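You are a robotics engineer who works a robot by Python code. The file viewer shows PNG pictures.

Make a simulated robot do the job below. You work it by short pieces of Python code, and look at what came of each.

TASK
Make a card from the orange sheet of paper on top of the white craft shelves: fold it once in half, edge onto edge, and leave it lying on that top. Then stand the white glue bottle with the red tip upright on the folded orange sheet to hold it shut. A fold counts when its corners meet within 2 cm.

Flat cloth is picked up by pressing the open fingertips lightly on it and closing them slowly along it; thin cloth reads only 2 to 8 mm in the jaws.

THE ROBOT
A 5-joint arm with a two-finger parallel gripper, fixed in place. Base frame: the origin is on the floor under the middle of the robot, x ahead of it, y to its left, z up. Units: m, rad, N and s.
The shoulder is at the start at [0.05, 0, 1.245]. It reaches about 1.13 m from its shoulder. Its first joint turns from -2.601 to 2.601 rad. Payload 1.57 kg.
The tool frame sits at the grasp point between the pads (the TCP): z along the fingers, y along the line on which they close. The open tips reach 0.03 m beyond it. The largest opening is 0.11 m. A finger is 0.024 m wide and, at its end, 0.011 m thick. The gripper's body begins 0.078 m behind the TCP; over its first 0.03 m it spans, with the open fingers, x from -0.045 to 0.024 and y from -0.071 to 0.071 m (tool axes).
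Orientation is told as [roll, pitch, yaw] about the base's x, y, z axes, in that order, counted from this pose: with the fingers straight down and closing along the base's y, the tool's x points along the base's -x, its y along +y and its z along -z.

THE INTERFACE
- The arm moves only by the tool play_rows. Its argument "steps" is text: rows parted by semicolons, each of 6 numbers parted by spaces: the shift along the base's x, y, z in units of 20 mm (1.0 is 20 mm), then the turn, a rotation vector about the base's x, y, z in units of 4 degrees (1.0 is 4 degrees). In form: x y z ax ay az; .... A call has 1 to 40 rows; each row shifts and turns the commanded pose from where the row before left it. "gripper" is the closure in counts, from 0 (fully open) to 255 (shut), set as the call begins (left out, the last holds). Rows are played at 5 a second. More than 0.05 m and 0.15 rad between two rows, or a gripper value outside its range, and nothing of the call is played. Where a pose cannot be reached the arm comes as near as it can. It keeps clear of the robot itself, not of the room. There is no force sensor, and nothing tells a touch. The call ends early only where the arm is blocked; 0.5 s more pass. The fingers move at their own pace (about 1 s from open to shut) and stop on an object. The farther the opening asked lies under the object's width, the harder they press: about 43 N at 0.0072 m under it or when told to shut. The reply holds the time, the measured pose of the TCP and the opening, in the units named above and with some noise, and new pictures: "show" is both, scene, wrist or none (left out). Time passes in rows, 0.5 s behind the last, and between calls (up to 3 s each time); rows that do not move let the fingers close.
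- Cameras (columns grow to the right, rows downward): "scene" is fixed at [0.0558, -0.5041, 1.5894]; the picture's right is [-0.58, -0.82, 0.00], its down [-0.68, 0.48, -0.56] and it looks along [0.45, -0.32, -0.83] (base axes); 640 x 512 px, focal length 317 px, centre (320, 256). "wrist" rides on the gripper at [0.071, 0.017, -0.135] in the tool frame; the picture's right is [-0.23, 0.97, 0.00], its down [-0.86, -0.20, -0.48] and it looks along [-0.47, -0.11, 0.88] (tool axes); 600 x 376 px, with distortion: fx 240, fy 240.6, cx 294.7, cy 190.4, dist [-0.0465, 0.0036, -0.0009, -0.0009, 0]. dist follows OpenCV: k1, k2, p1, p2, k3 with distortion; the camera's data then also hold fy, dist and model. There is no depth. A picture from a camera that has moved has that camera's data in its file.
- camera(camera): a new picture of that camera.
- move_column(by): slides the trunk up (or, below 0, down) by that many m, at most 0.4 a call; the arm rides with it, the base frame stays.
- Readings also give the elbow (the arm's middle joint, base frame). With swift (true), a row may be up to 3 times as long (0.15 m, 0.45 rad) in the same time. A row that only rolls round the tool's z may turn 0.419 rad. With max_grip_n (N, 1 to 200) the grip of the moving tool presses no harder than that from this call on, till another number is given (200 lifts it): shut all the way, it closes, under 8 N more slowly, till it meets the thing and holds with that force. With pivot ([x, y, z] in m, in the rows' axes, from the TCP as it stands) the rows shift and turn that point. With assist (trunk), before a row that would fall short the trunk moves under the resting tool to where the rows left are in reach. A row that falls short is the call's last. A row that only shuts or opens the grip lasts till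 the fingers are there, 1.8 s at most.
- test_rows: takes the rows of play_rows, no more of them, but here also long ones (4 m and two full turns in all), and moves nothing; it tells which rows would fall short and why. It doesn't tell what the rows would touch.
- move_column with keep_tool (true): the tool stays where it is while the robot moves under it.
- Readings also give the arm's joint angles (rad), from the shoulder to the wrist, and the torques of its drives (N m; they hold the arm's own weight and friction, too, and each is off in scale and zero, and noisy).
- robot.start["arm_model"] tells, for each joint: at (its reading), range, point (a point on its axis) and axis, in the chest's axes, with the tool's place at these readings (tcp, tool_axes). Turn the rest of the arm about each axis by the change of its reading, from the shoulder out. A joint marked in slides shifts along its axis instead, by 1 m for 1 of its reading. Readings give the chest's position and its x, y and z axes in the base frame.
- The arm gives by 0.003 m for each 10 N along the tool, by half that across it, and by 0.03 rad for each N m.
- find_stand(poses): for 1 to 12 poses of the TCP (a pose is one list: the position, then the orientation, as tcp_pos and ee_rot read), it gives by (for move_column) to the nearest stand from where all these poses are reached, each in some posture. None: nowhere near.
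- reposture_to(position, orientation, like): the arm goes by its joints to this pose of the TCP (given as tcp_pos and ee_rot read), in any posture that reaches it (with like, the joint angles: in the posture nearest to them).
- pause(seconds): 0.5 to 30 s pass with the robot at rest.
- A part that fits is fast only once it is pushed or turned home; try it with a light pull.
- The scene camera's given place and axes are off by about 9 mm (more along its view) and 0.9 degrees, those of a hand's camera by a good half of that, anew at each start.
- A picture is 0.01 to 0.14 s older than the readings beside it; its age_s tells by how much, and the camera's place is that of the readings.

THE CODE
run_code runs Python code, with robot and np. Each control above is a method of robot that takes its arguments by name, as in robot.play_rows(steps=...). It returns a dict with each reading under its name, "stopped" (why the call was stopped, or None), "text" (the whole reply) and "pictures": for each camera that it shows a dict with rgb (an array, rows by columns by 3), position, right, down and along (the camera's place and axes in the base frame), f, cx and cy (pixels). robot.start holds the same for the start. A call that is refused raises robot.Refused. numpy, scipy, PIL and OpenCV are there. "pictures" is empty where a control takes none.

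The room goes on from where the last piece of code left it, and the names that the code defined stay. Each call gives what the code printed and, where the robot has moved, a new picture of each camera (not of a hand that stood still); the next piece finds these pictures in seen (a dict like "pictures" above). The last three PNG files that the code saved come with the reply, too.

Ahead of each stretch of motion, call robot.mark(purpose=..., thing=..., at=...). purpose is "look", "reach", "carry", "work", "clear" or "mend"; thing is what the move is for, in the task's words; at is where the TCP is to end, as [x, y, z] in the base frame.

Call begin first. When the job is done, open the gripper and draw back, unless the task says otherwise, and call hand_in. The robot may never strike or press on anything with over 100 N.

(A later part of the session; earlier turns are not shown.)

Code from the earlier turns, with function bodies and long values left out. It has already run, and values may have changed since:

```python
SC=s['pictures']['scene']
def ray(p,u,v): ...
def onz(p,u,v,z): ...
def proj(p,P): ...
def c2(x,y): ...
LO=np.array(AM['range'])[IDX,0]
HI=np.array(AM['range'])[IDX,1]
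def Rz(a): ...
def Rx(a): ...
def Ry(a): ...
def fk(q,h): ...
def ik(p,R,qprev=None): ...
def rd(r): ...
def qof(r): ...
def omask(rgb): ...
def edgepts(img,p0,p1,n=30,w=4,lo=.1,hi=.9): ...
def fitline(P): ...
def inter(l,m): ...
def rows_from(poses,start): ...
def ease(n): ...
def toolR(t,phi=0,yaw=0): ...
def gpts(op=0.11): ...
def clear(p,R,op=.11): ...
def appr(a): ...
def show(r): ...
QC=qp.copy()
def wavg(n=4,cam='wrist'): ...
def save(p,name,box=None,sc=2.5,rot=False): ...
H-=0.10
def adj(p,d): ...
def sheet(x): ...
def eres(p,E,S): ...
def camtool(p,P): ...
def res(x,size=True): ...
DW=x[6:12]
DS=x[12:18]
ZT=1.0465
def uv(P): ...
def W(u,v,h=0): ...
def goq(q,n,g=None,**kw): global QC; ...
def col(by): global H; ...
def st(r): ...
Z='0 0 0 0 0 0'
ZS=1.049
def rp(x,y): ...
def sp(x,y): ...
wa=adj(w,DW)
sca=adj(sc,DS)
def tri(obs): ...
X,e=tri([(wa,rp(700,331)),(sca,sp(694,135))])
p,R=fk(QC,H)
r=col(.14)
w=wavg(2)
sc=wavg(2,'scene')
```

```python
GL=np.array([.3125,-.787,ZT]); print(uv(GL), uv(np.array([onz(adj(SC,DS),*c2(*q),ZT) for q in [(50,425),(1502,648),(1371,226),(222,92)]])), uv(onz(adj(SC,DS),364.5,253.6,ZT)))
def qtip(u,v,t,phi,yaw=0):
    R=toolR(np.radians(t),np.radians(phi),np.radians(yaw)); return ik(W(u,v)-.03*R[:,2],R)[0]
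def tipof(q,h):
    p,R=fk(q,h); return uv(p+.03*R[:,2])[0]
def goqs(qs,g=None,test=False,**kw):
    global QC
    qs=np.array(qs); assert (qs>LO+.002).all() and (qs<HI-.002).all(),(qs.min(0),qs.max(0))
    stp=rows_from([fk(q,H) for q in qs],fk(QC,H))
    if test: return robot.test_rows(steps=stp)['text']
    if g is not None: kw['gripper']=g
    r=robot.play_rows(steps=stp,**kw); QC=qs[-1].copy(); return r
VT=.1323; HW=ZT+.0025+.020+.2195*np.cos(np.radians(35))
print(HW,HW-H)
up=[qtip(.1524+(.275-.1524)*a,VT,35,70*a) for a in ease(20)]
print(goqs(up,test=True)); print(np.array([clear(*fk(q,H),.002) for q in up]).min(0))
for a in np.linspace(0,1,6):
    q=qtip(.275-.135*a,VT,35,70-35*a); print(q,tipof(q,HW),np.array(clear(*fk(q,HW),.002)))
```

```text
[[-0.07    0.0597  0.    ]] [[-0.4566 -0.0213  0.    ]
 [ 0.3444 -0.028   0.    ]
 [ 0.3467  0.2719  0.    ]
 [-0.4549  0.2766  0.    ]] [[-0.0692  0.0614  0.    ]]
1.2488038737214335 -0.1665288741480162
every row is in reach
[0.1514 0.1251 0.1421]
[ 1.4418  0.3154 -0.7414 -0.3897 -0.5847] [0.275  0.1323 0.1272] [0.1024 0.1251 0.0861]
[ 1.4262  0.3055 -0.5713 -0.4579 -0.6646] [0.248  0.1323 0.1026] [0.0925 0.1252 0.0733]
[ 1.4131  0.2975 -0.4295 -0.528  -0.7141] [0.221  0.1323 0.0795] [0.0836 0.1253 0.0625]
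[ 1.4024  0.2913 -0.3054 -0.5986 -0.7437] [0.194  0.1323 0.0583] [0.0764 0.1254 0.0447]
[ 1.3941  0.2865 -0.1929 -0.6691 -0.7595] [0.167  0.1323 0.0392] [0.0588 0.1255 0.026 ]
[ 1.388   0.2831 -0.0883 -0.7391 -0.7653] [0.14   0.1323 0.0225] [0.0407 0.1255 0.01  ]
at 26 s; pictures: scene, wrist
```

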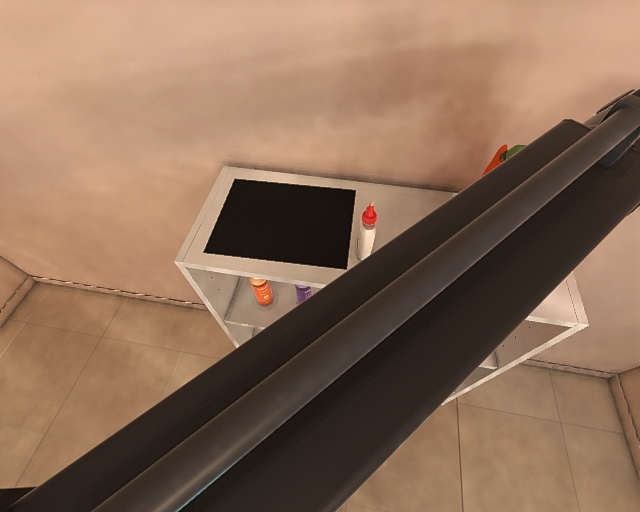

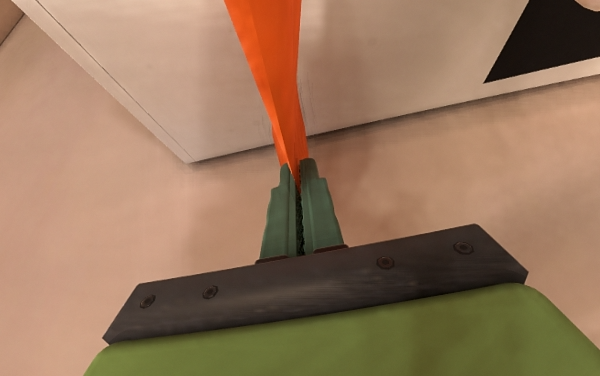

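```python
up=[qtip(.1524+(.285-.1524)*a,VT,35,70*a) for a in ease(22)]
qend=qtip(.15,VT,35,35)
robot.mark(purpose='carry',thing='folded orange sheet: lay it flat on the top',at=[float(x) for x in fk(qend,HW)[0]])
r=goqs(up); st(r)
w=wavg(2); save(w,'a.png',rot=True)
sc=wavg(2,'scene'); save(sc,'b.png',(370,120,640,340),4.5)
```

```text
t 31.4 tip uvh [0.2864 0.132  0.2935] rot [-1.279, -0.197, -0.2] op 0.0018 tq [-0.35  0.22 -0.4   0.8  -0.01] dq [-0.0012  0.0014  0.0003 -0.0026  0.0012] H 1.4153 1.4151 None
at 31 s; pictures: scene, wrist, a.png, b.png
```

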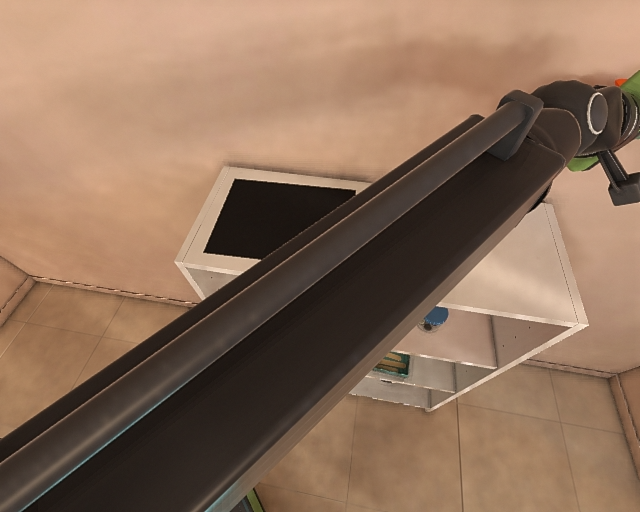

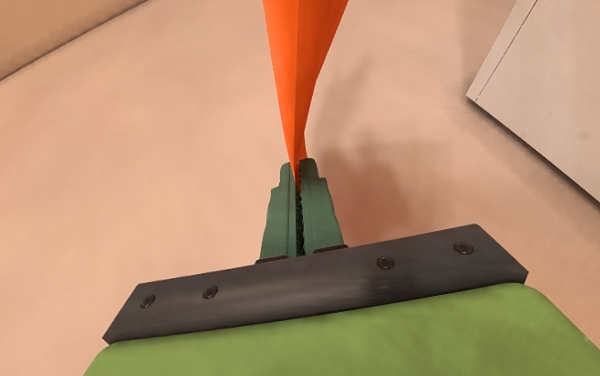

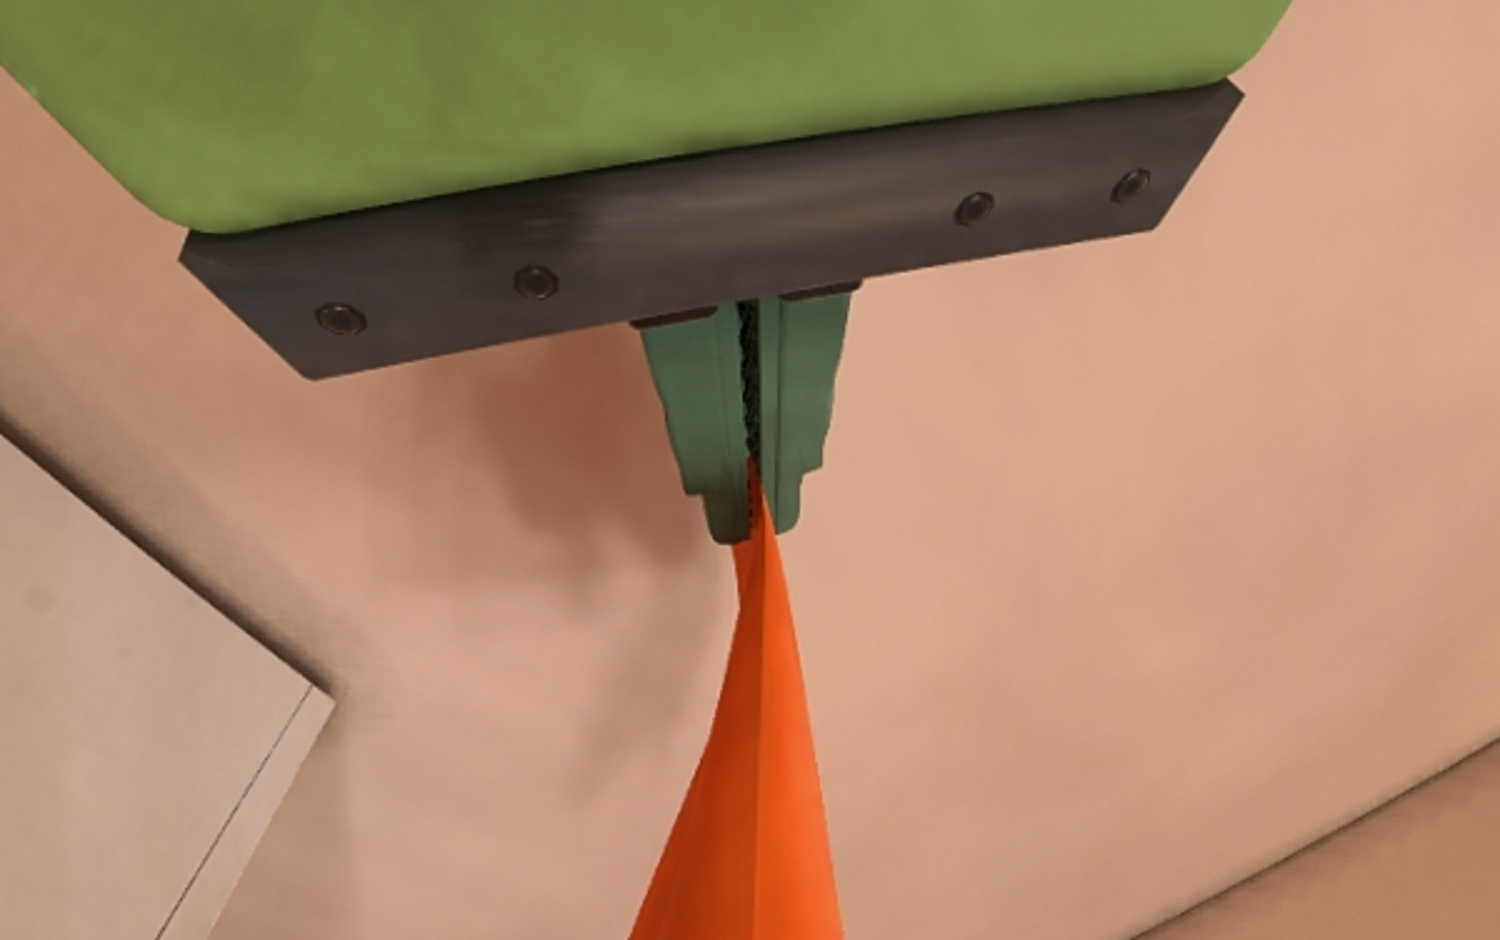

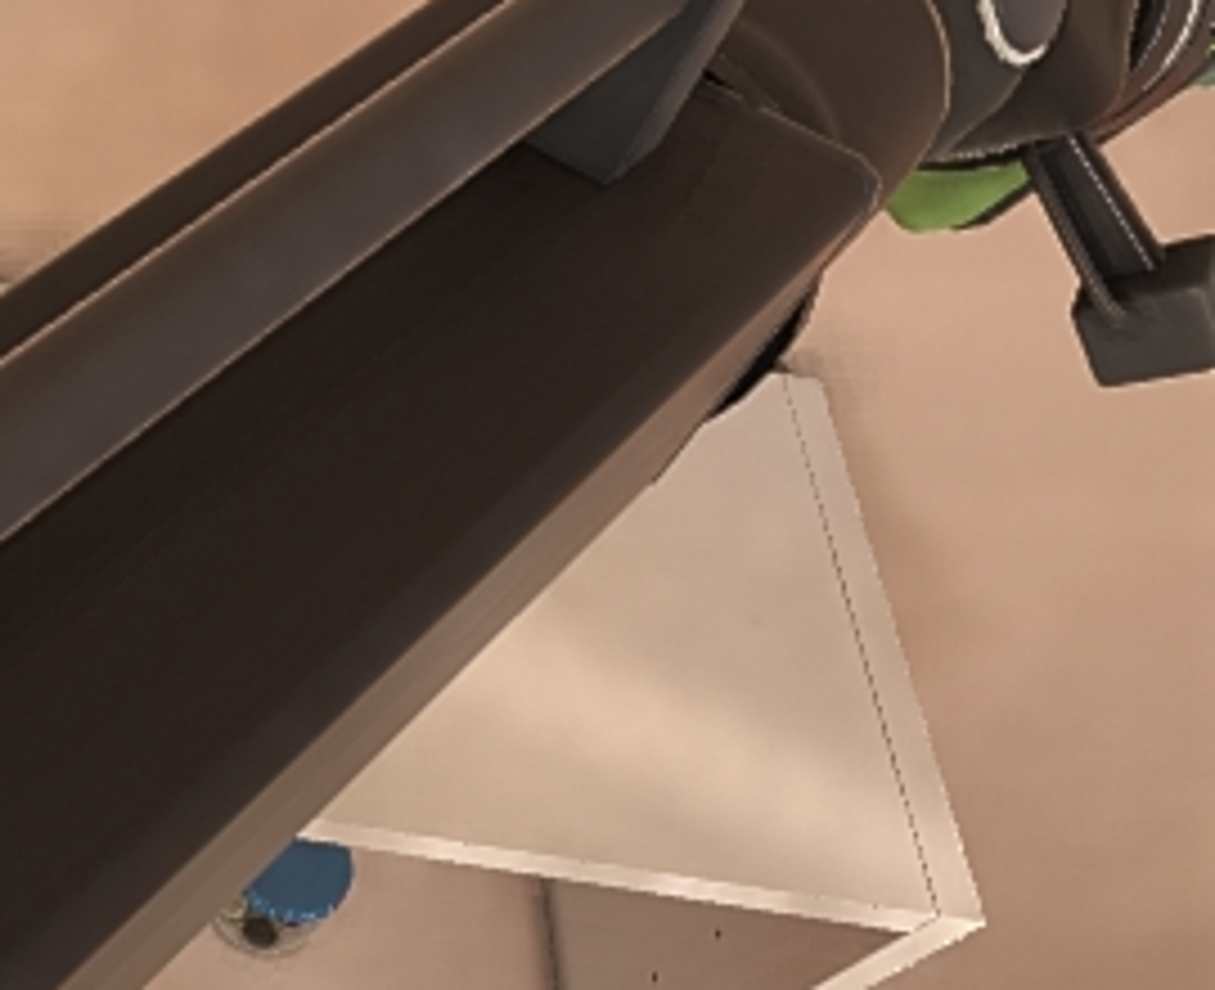

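```python
HW=ZT+.031+.2195*np.cos(np.radians(48))
lay=[qtip(.285-.105*(1-(1-a)**1.5),VT,35,70-22*a) for a in ease(16)]
print(np.array([clear(*fk(q,HW),.002) for q in lay]).min(0), tipof(lay[-1],HW), clear(*fk(QC,HW),.002))
robot.mark(purpose='carry',thing='folded orange sheet: lay it flat on the top',at=[float(x) for x in fk(lay[-1],HW)[0]])
r=col(HW-H); st(r)
w=wavg(1); save(w,'c.png',rot=True,sc=1.5)
r=goqs(lay); st(r)
w=wavg(2); save(w,'a.png',rot=True)
sc=wavg(2,'scene'); save(sc,'b.png',(335,170,605,340),5)
```

```text
[0.0506 0.125  0.0175] [0.18   0.1323 0.031 ] (np.float64(0.1060207970474717), np.float64(0.12502982900334839), np.float64(0.06162115940579582))
t 34.1 tip uvh [0.2868 0.1332 0.1021] rot [-1.283, -0.196, -0.2] op 0.0018 tq [ 0.28 -0.09 -0.26  0.9  -0.08] dq [-0.0012  0.0014 -0.0067  0.0014  0.0062] H 1.2244 1.2241 None
t 37.7 tip uvh [0.1811 0.1343 0.0318] rot [-0.94, -0.394, -0.302] op 0.0018 tq [-0.45  0.15 -0.28  0.88  0.05] dq [ 0.0002  0.0013 -0.0082  0.0007  0.0055] H 1.2244 1.2244 None
at 38 s; pictures: scene, wrist, c.png, a.png, b.png
```

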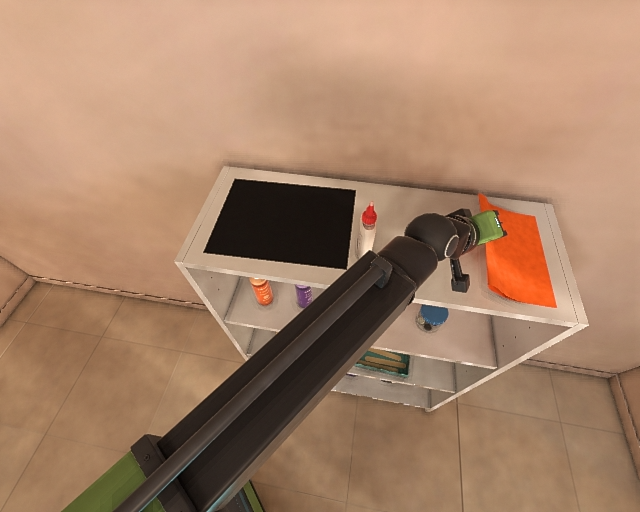

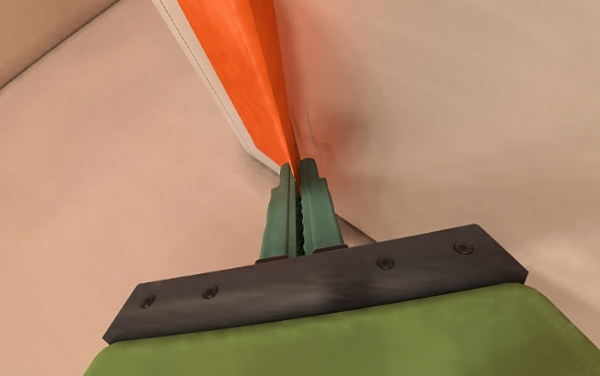

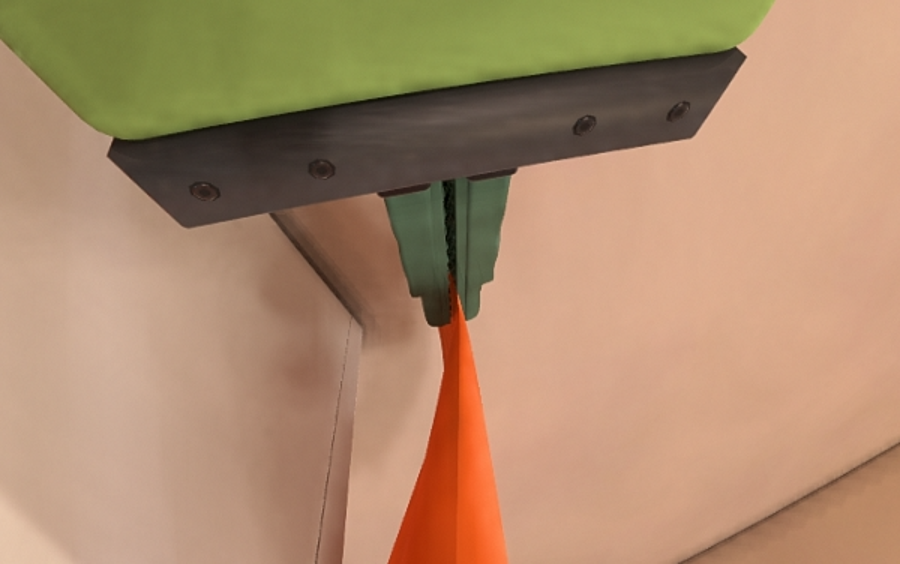

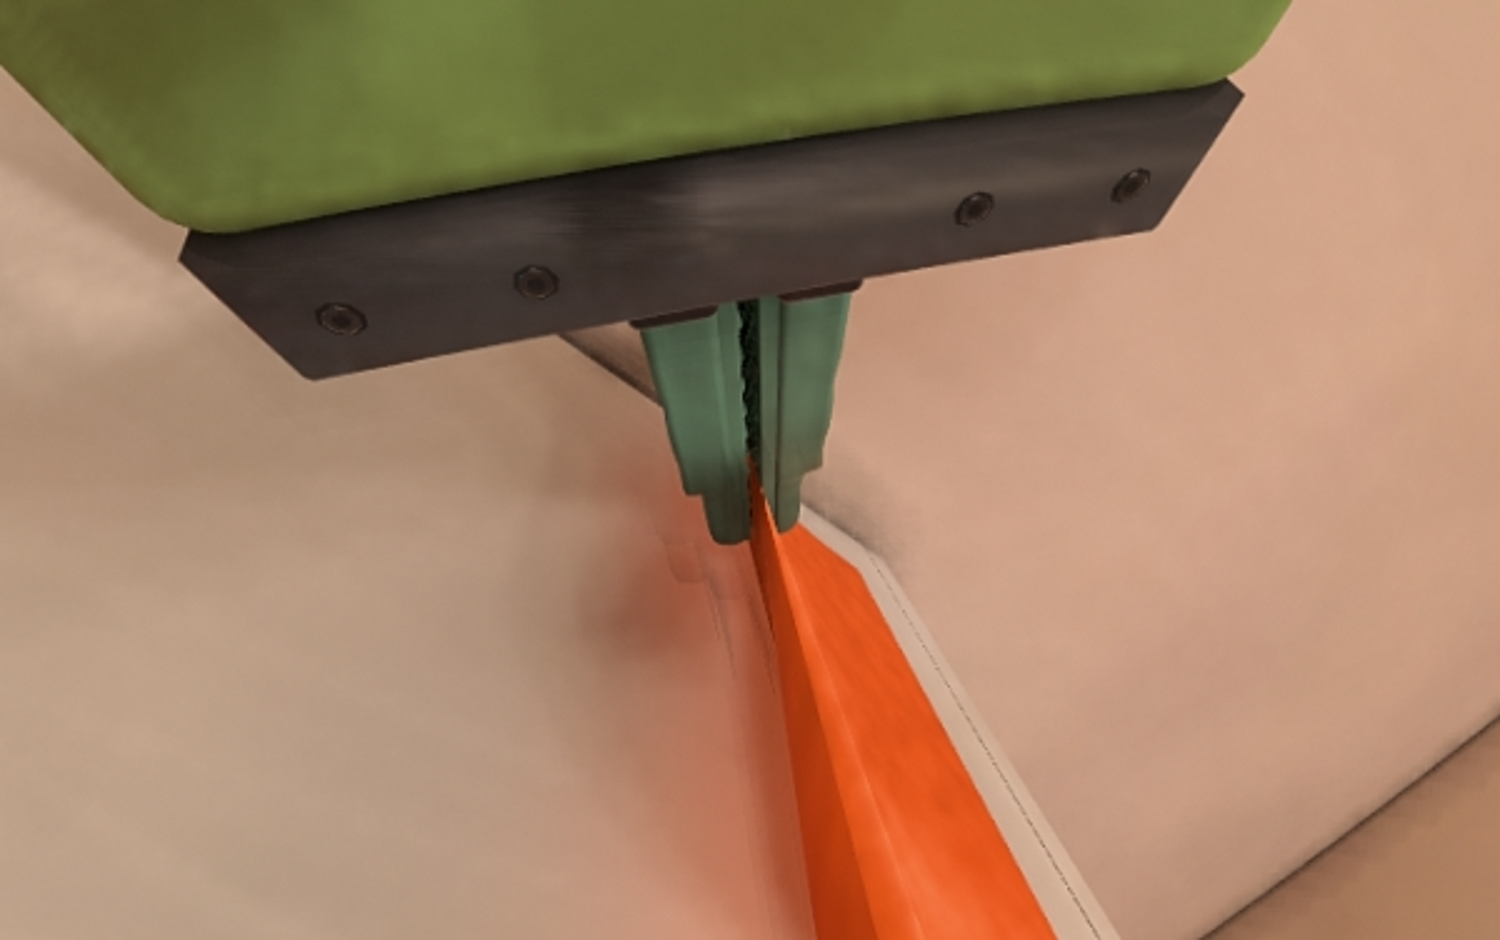

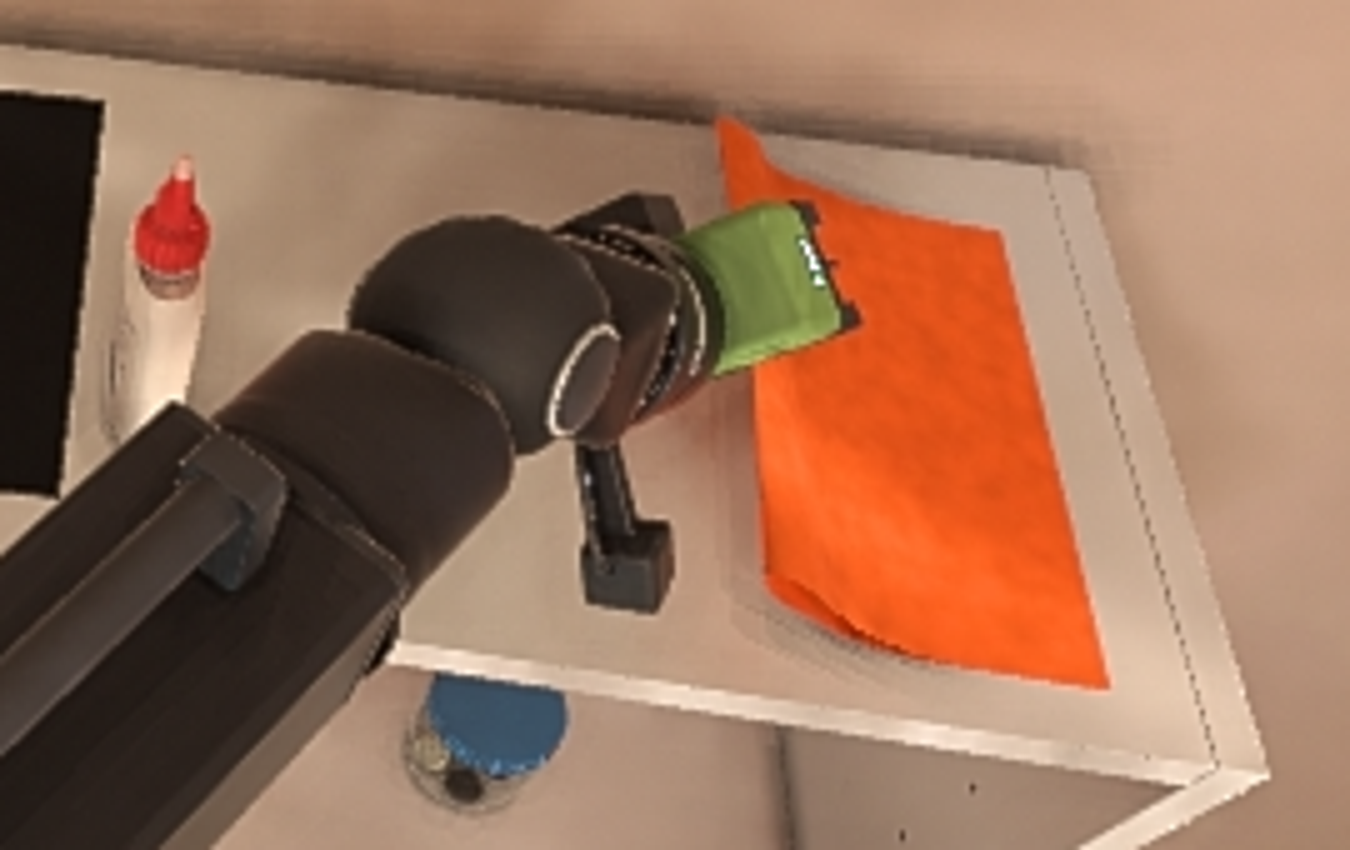

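```python
wd=[QC.copy()]*2+[qtip(.18-.06*a,VT-.05*a**1.3,35,48) for a in ease(9)]
print(np.array([clear(*fk(q,H),.022) for q in wd]).min(0))
robot.mark(purpose='clear',thing='folded orange sheet',at=[float(x) for x in fk(wd[-1],H)[0]])
r=goqs(wd,g=208); st(r)
w=wavg(2); save(w,'a.png',rot=True)
sc=wavg(2,'scene'); save(sc,'b.png',(335,170,605,340),5)
```

```text
[0.0109 0.1254 0.01  ]
t 40.5 tip uvh [0.1208 0.0816 0.0327] rot [-0.94, -0.394, -0.302] op 0.0196 tq [-0.53 -0.11 -0.29  1.01  0.03] dq [-0.0016 -0.0006 -0.0083  0.0006  0.0061] H 1.2244 1.2244 None
at 40 s; pictures: scene, wrist, a.png, b.png
```

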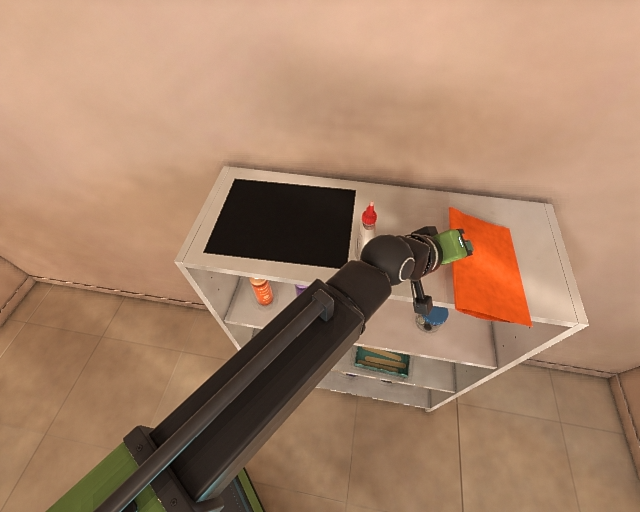

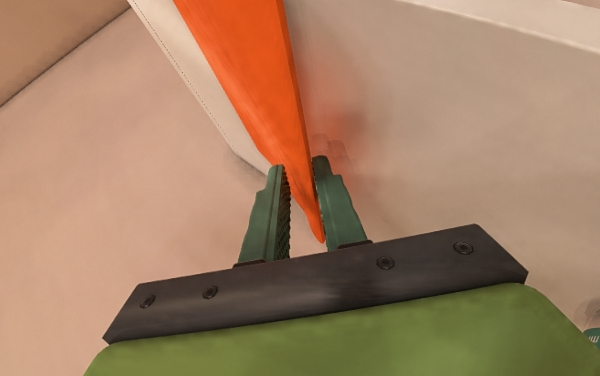

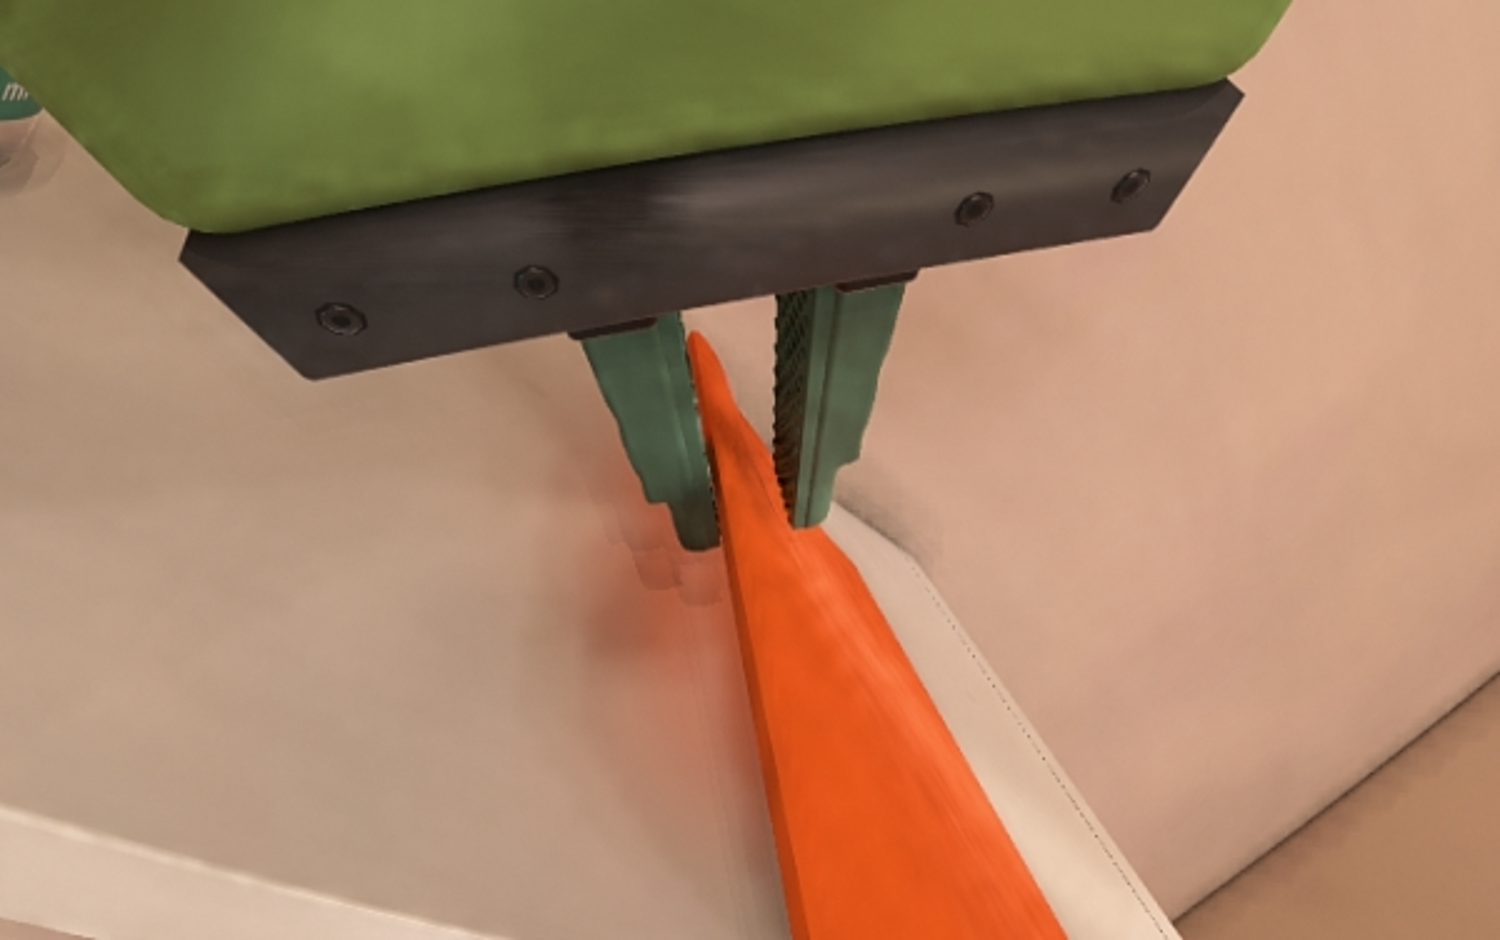

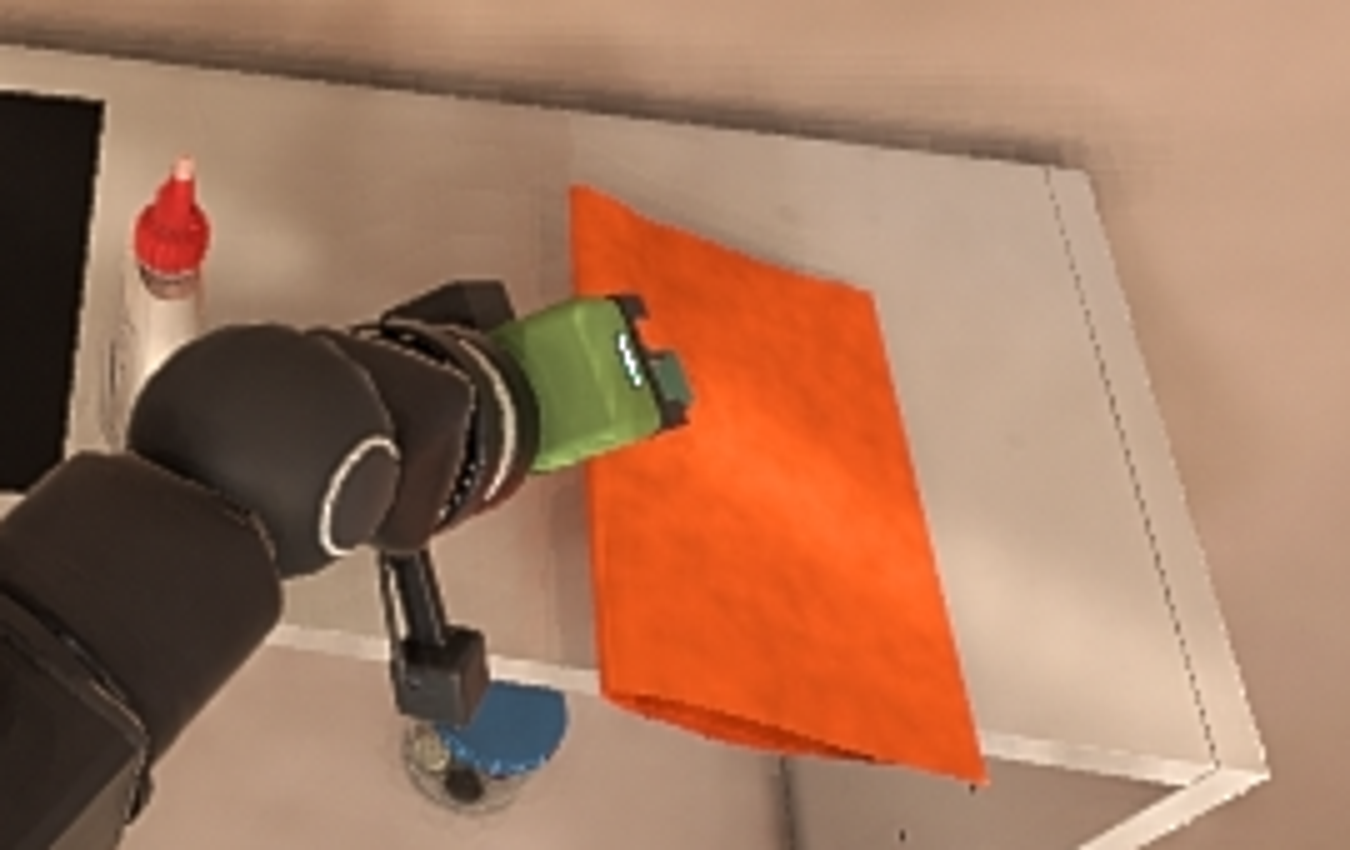

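```python
HW=ZT+.045+.2195*np.cos(np.radians(35))
from scipy.interpolate import CubicSpline
kn=np.array([[.12,VT-.05,48],[.165,.108,54],[.222,.133,55],[.222,.138,46],[.19,.138,35]])
cs=CubicSpline([0,.25,.52,.74,1],kn,bc_type='natural')
md=[qtip(*cs(a)[:2],35,cs(a)[2]) for a in ease(20)]
print(np.array([tipof(q,HW) for q in md])[::2]); print(np.array([clear(*fk(q,HW),.002) for q in md]).min(0))
robot.mark(purpose='mend',thing='folded orange sheet: set it back fully on the top',at=[float(x) for x in fk(md[-1],HW)[0]])
r=robot.play_rows(steps=Z,gripper=255,max_grip_n=30); st(r)
r=col(HW-H); st(r)
r=goqs(md); st(r)
w=wavg(2); save(w,'a.png',rot=True)
sc=wavg(2,'scene'); save(sc,'b.png',(335,170,605,340),5)
```

```text
[[0.1217 0.0834 0.0787]
 [0.1275 0.087  0.0814]
 [0.14   0.0947 0.087 ]
 [0.1643 0.1077 0.0956]
 [0.203  0.1247 0.1022]
 [0.227  0.1359 0.0922]
 [0.2209 0.138  0.0706]
 [0.207  0.1382 0.0566]
 [0.1967 0.1381 0.0492]
 [0.1915 0.138  0.0459]]
[0.0274 0.1194 0.0325]
t 41.4 tip uvh [0.1211 0.0815 0.0323] rot [-0.938, -0.394, -0.303] op 0.0017 tq [ 0.37  0.19 -0.23  0.91 -0.02] dq [ 0.0004 -0.0006 -0.0053 -0.0004  0.0021] H 1.2244 1.2244 None
t 42.5 tip uvh [0.1201 0.0836 0.0784] rot [-0.935, -0.394, -0.304] op 0.0017 tq [-0.51  0.17 -0.33  1.05  0.03] dq [-0.0016  0.0014 -0.0053 -0.0004  0.0021] H 1.2713 1.2714 None
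t 46.8 tip uvh [0.1909 0.1392 0.0449] rot [-0.707, -0.486, -0.399] op 0.0017 tq [-0.35  0.14 -0.09  0.82  0.04] dq [-0.0002  0.0009 -0.0034 -0.0038 -0.0016] H 1.2713 1.2722 None
at 47 s; pictures: scene, wrist, a.png, b.png
```

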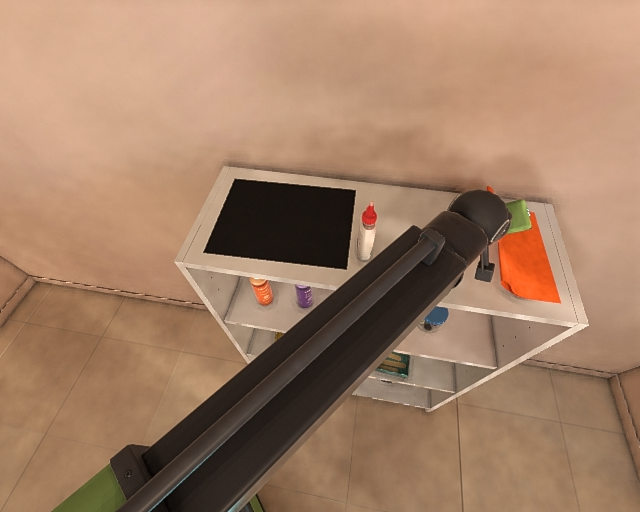

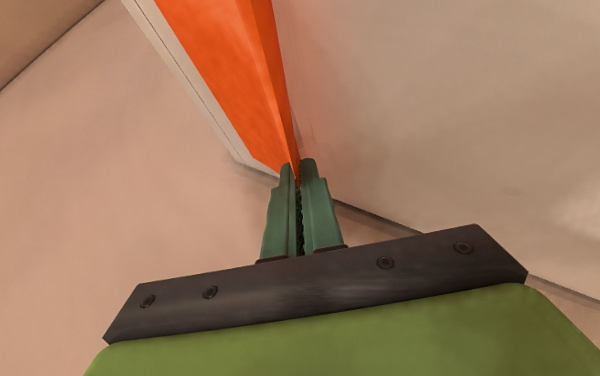

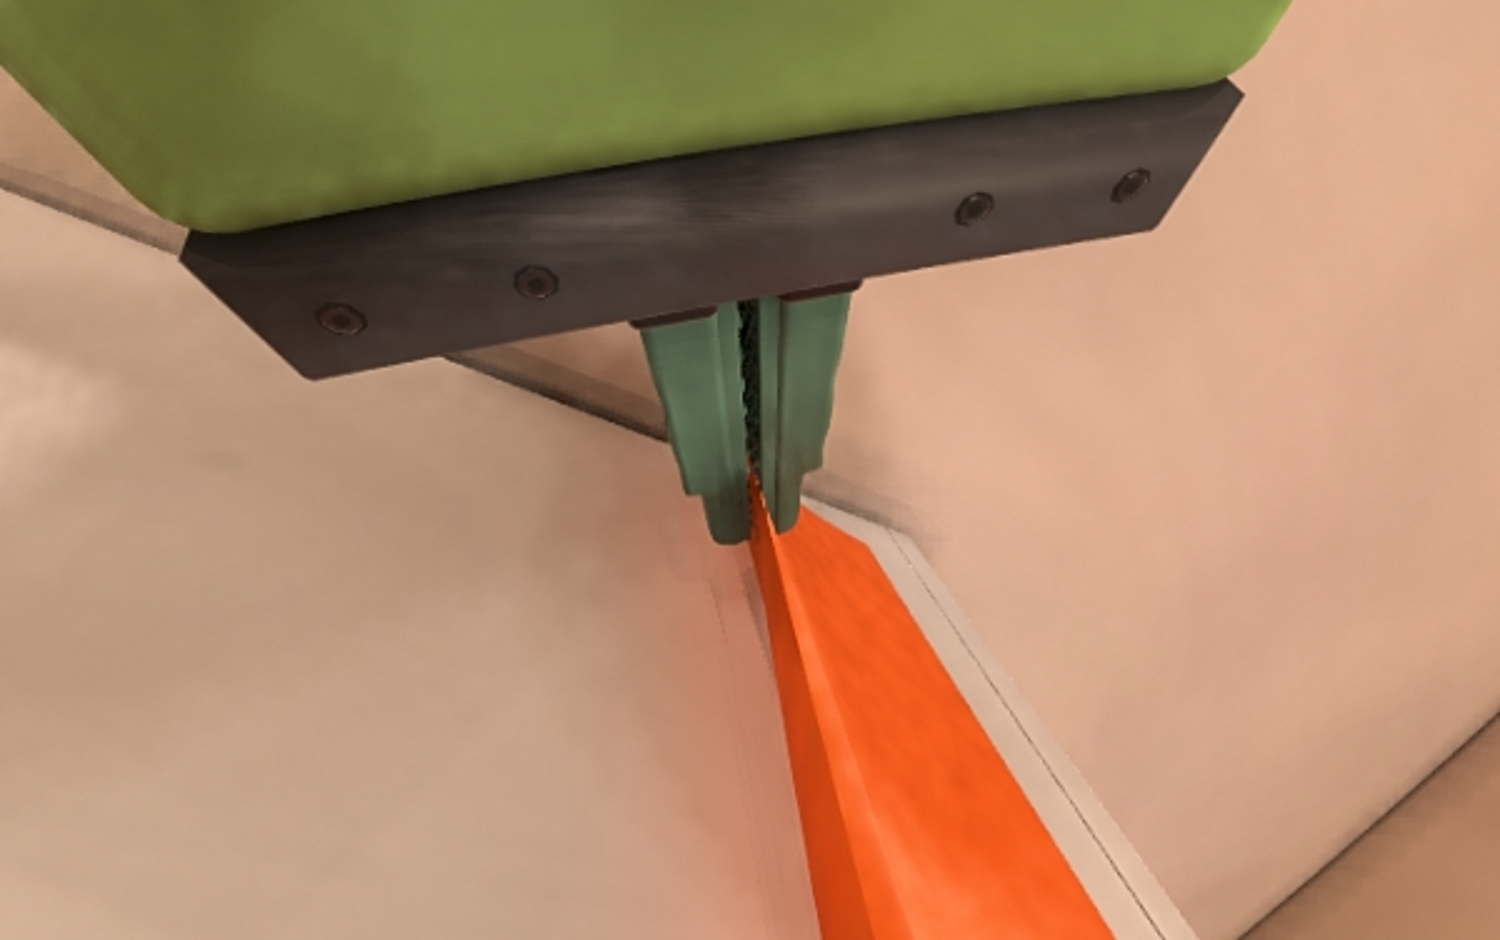

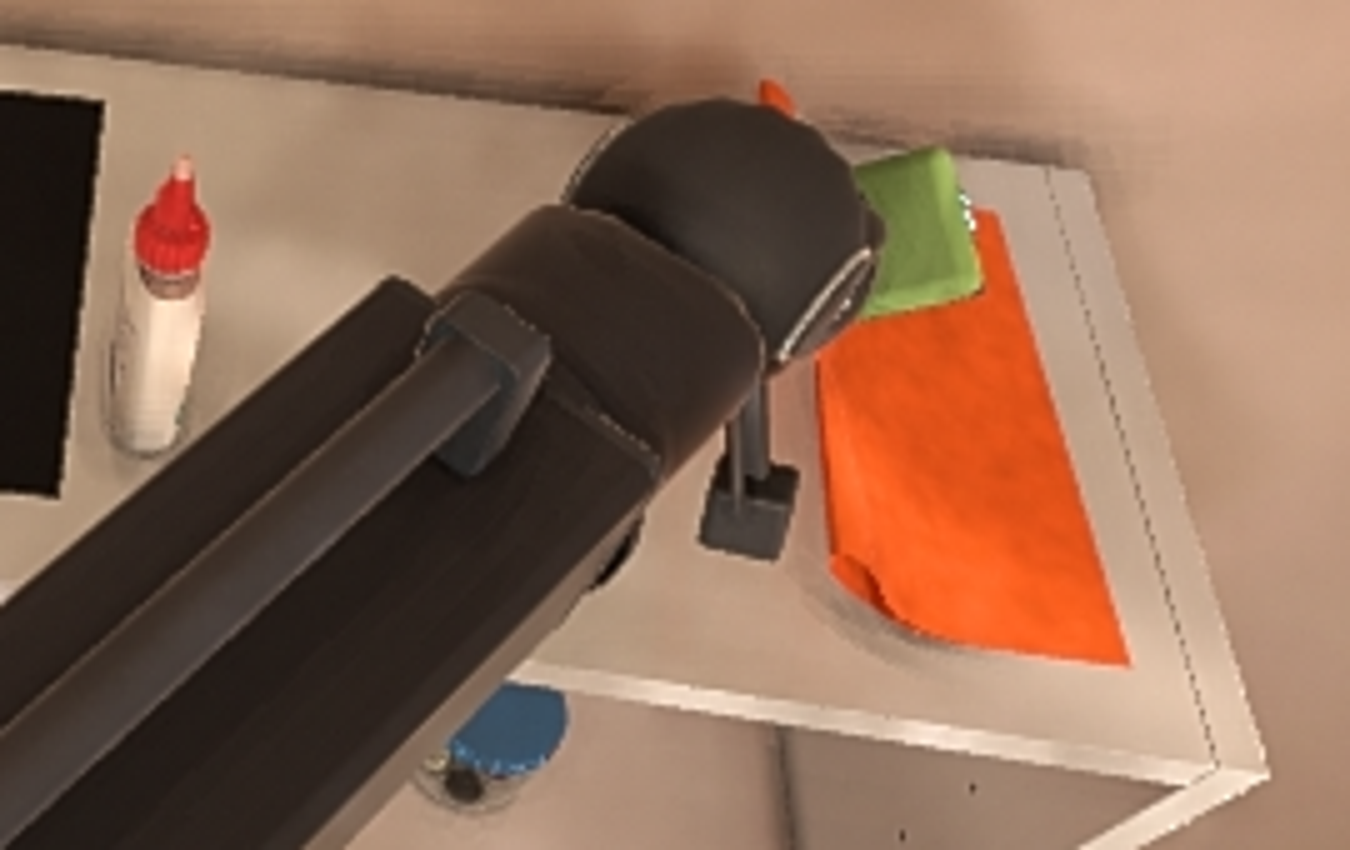

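```python
print(clear(*fk(QC,H),.075))
qw=qtip(.15,.138,35,35)
robot.mark(purpose='clear',thing='folded orange sheet',at=[float(x) for x in fk(qw,H)[0]])
r=robot.play_rows(steps=Z,gripper=81); st(r)
w=wavg(2); save(w,'a.png',rot=True)
sc=wavg(2,'scene'); save(sc,'b.png',(335,170,605,340),5)
```

```text
(np.float64(0.09363979899200367), np.float64(0.11954468354426775), np.float64(0.011516561628052813))
t 47.8 tip uvh [0.1904 0.1391 0.0446] rot [-0.713, -0.489, -0.396] op 0.075 tq [-0.54 -0.06 -0.12  1.01  0.03] dq [-0.0002  0.0009 -0.0034  0.0052 -0.0006] H 1.2713 1.2703 None
at 48 s; pictures: scene, wrist, a.png, b.png
```

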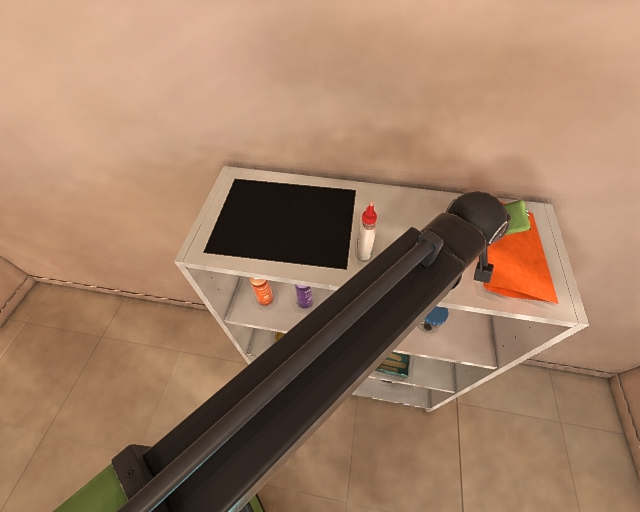

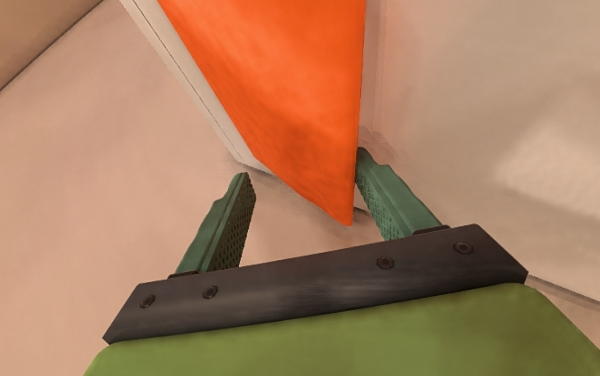

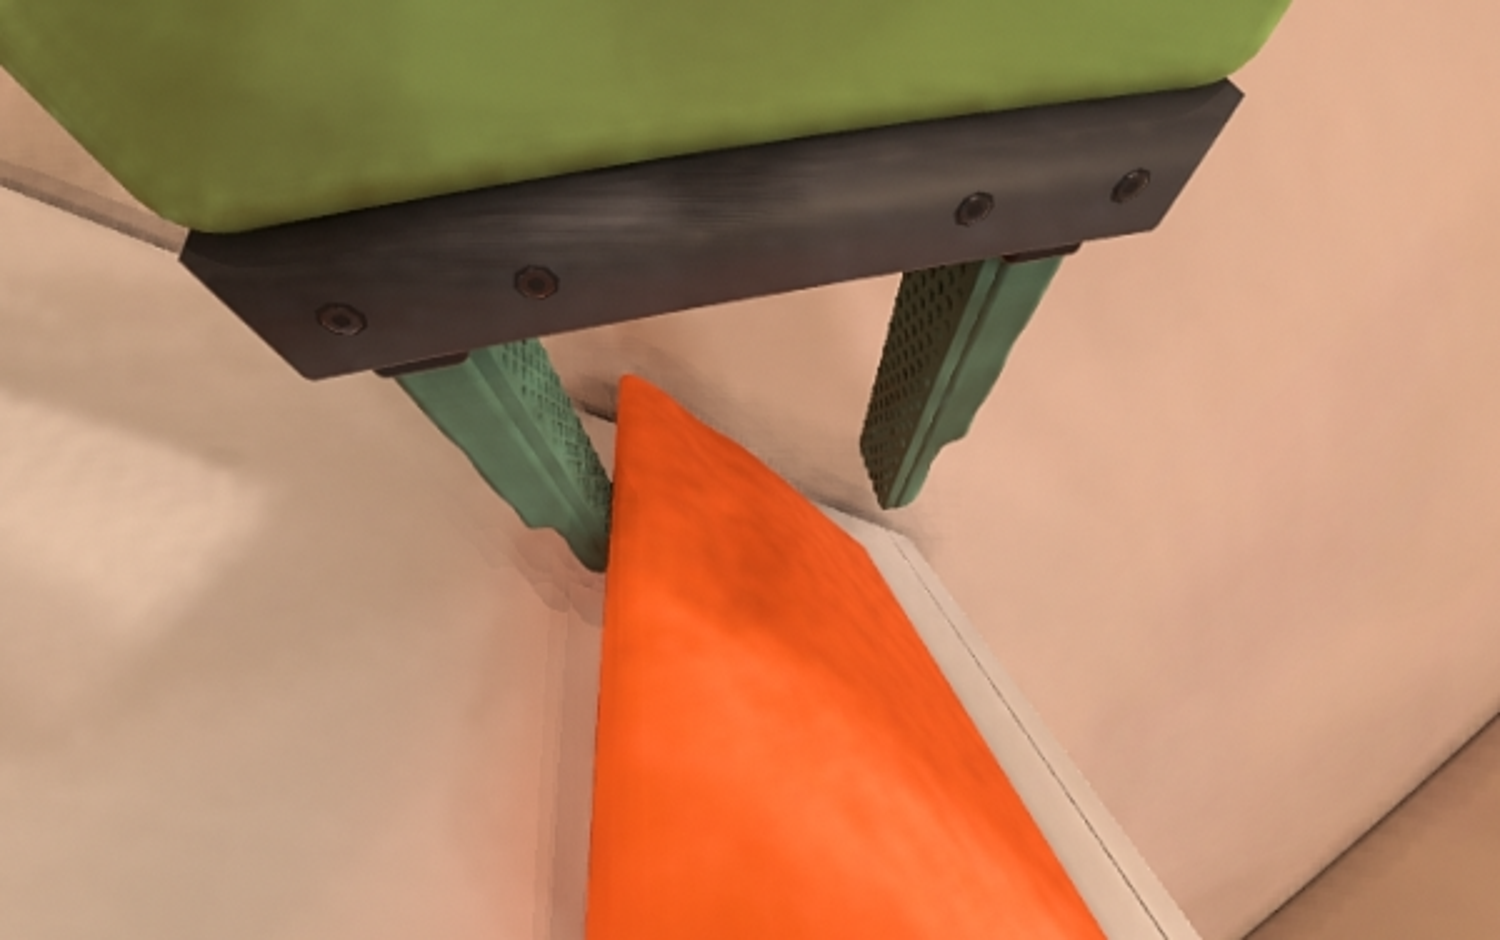

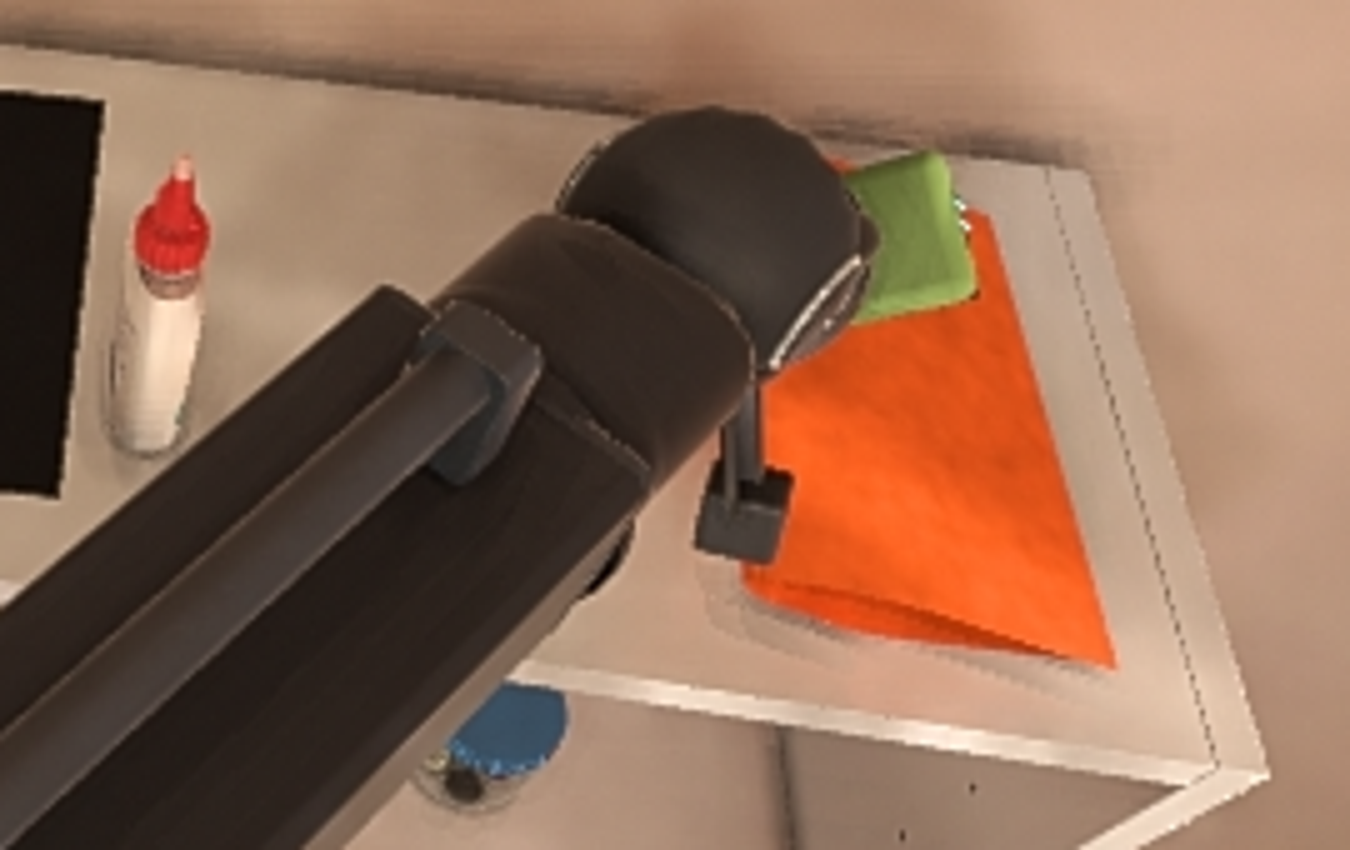

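```python
wd=[qtip(.19-.05*a,.138-.012*a*a,35,35) for a in ease(6)]
print(np.array([clear(*fk(q,H),.075) for q in wd]).min(0))
r=goqs(wd); st(r)
w=wavg(2); save(w,'a.png',rot=True)
sc=wavg(2,'scene'); save(sc,'b.png',(335,170,605,340),5)
```

```text
[0.0425 0.1196 0.0115]
t 49.7 tip uvh [0.1412 0.1272 0.0453] rot [-0.716, -0.49, -0.396] op 0.075 tq [-0.38 -0.04 -0.12  0.83  0.03] dq [ 0.0005  0.0001 -0.0036  0.0057  0.0009] H 1.2713 1.2704 None
at 50 s; pictures: scene, wrist, a.png, b.png
```

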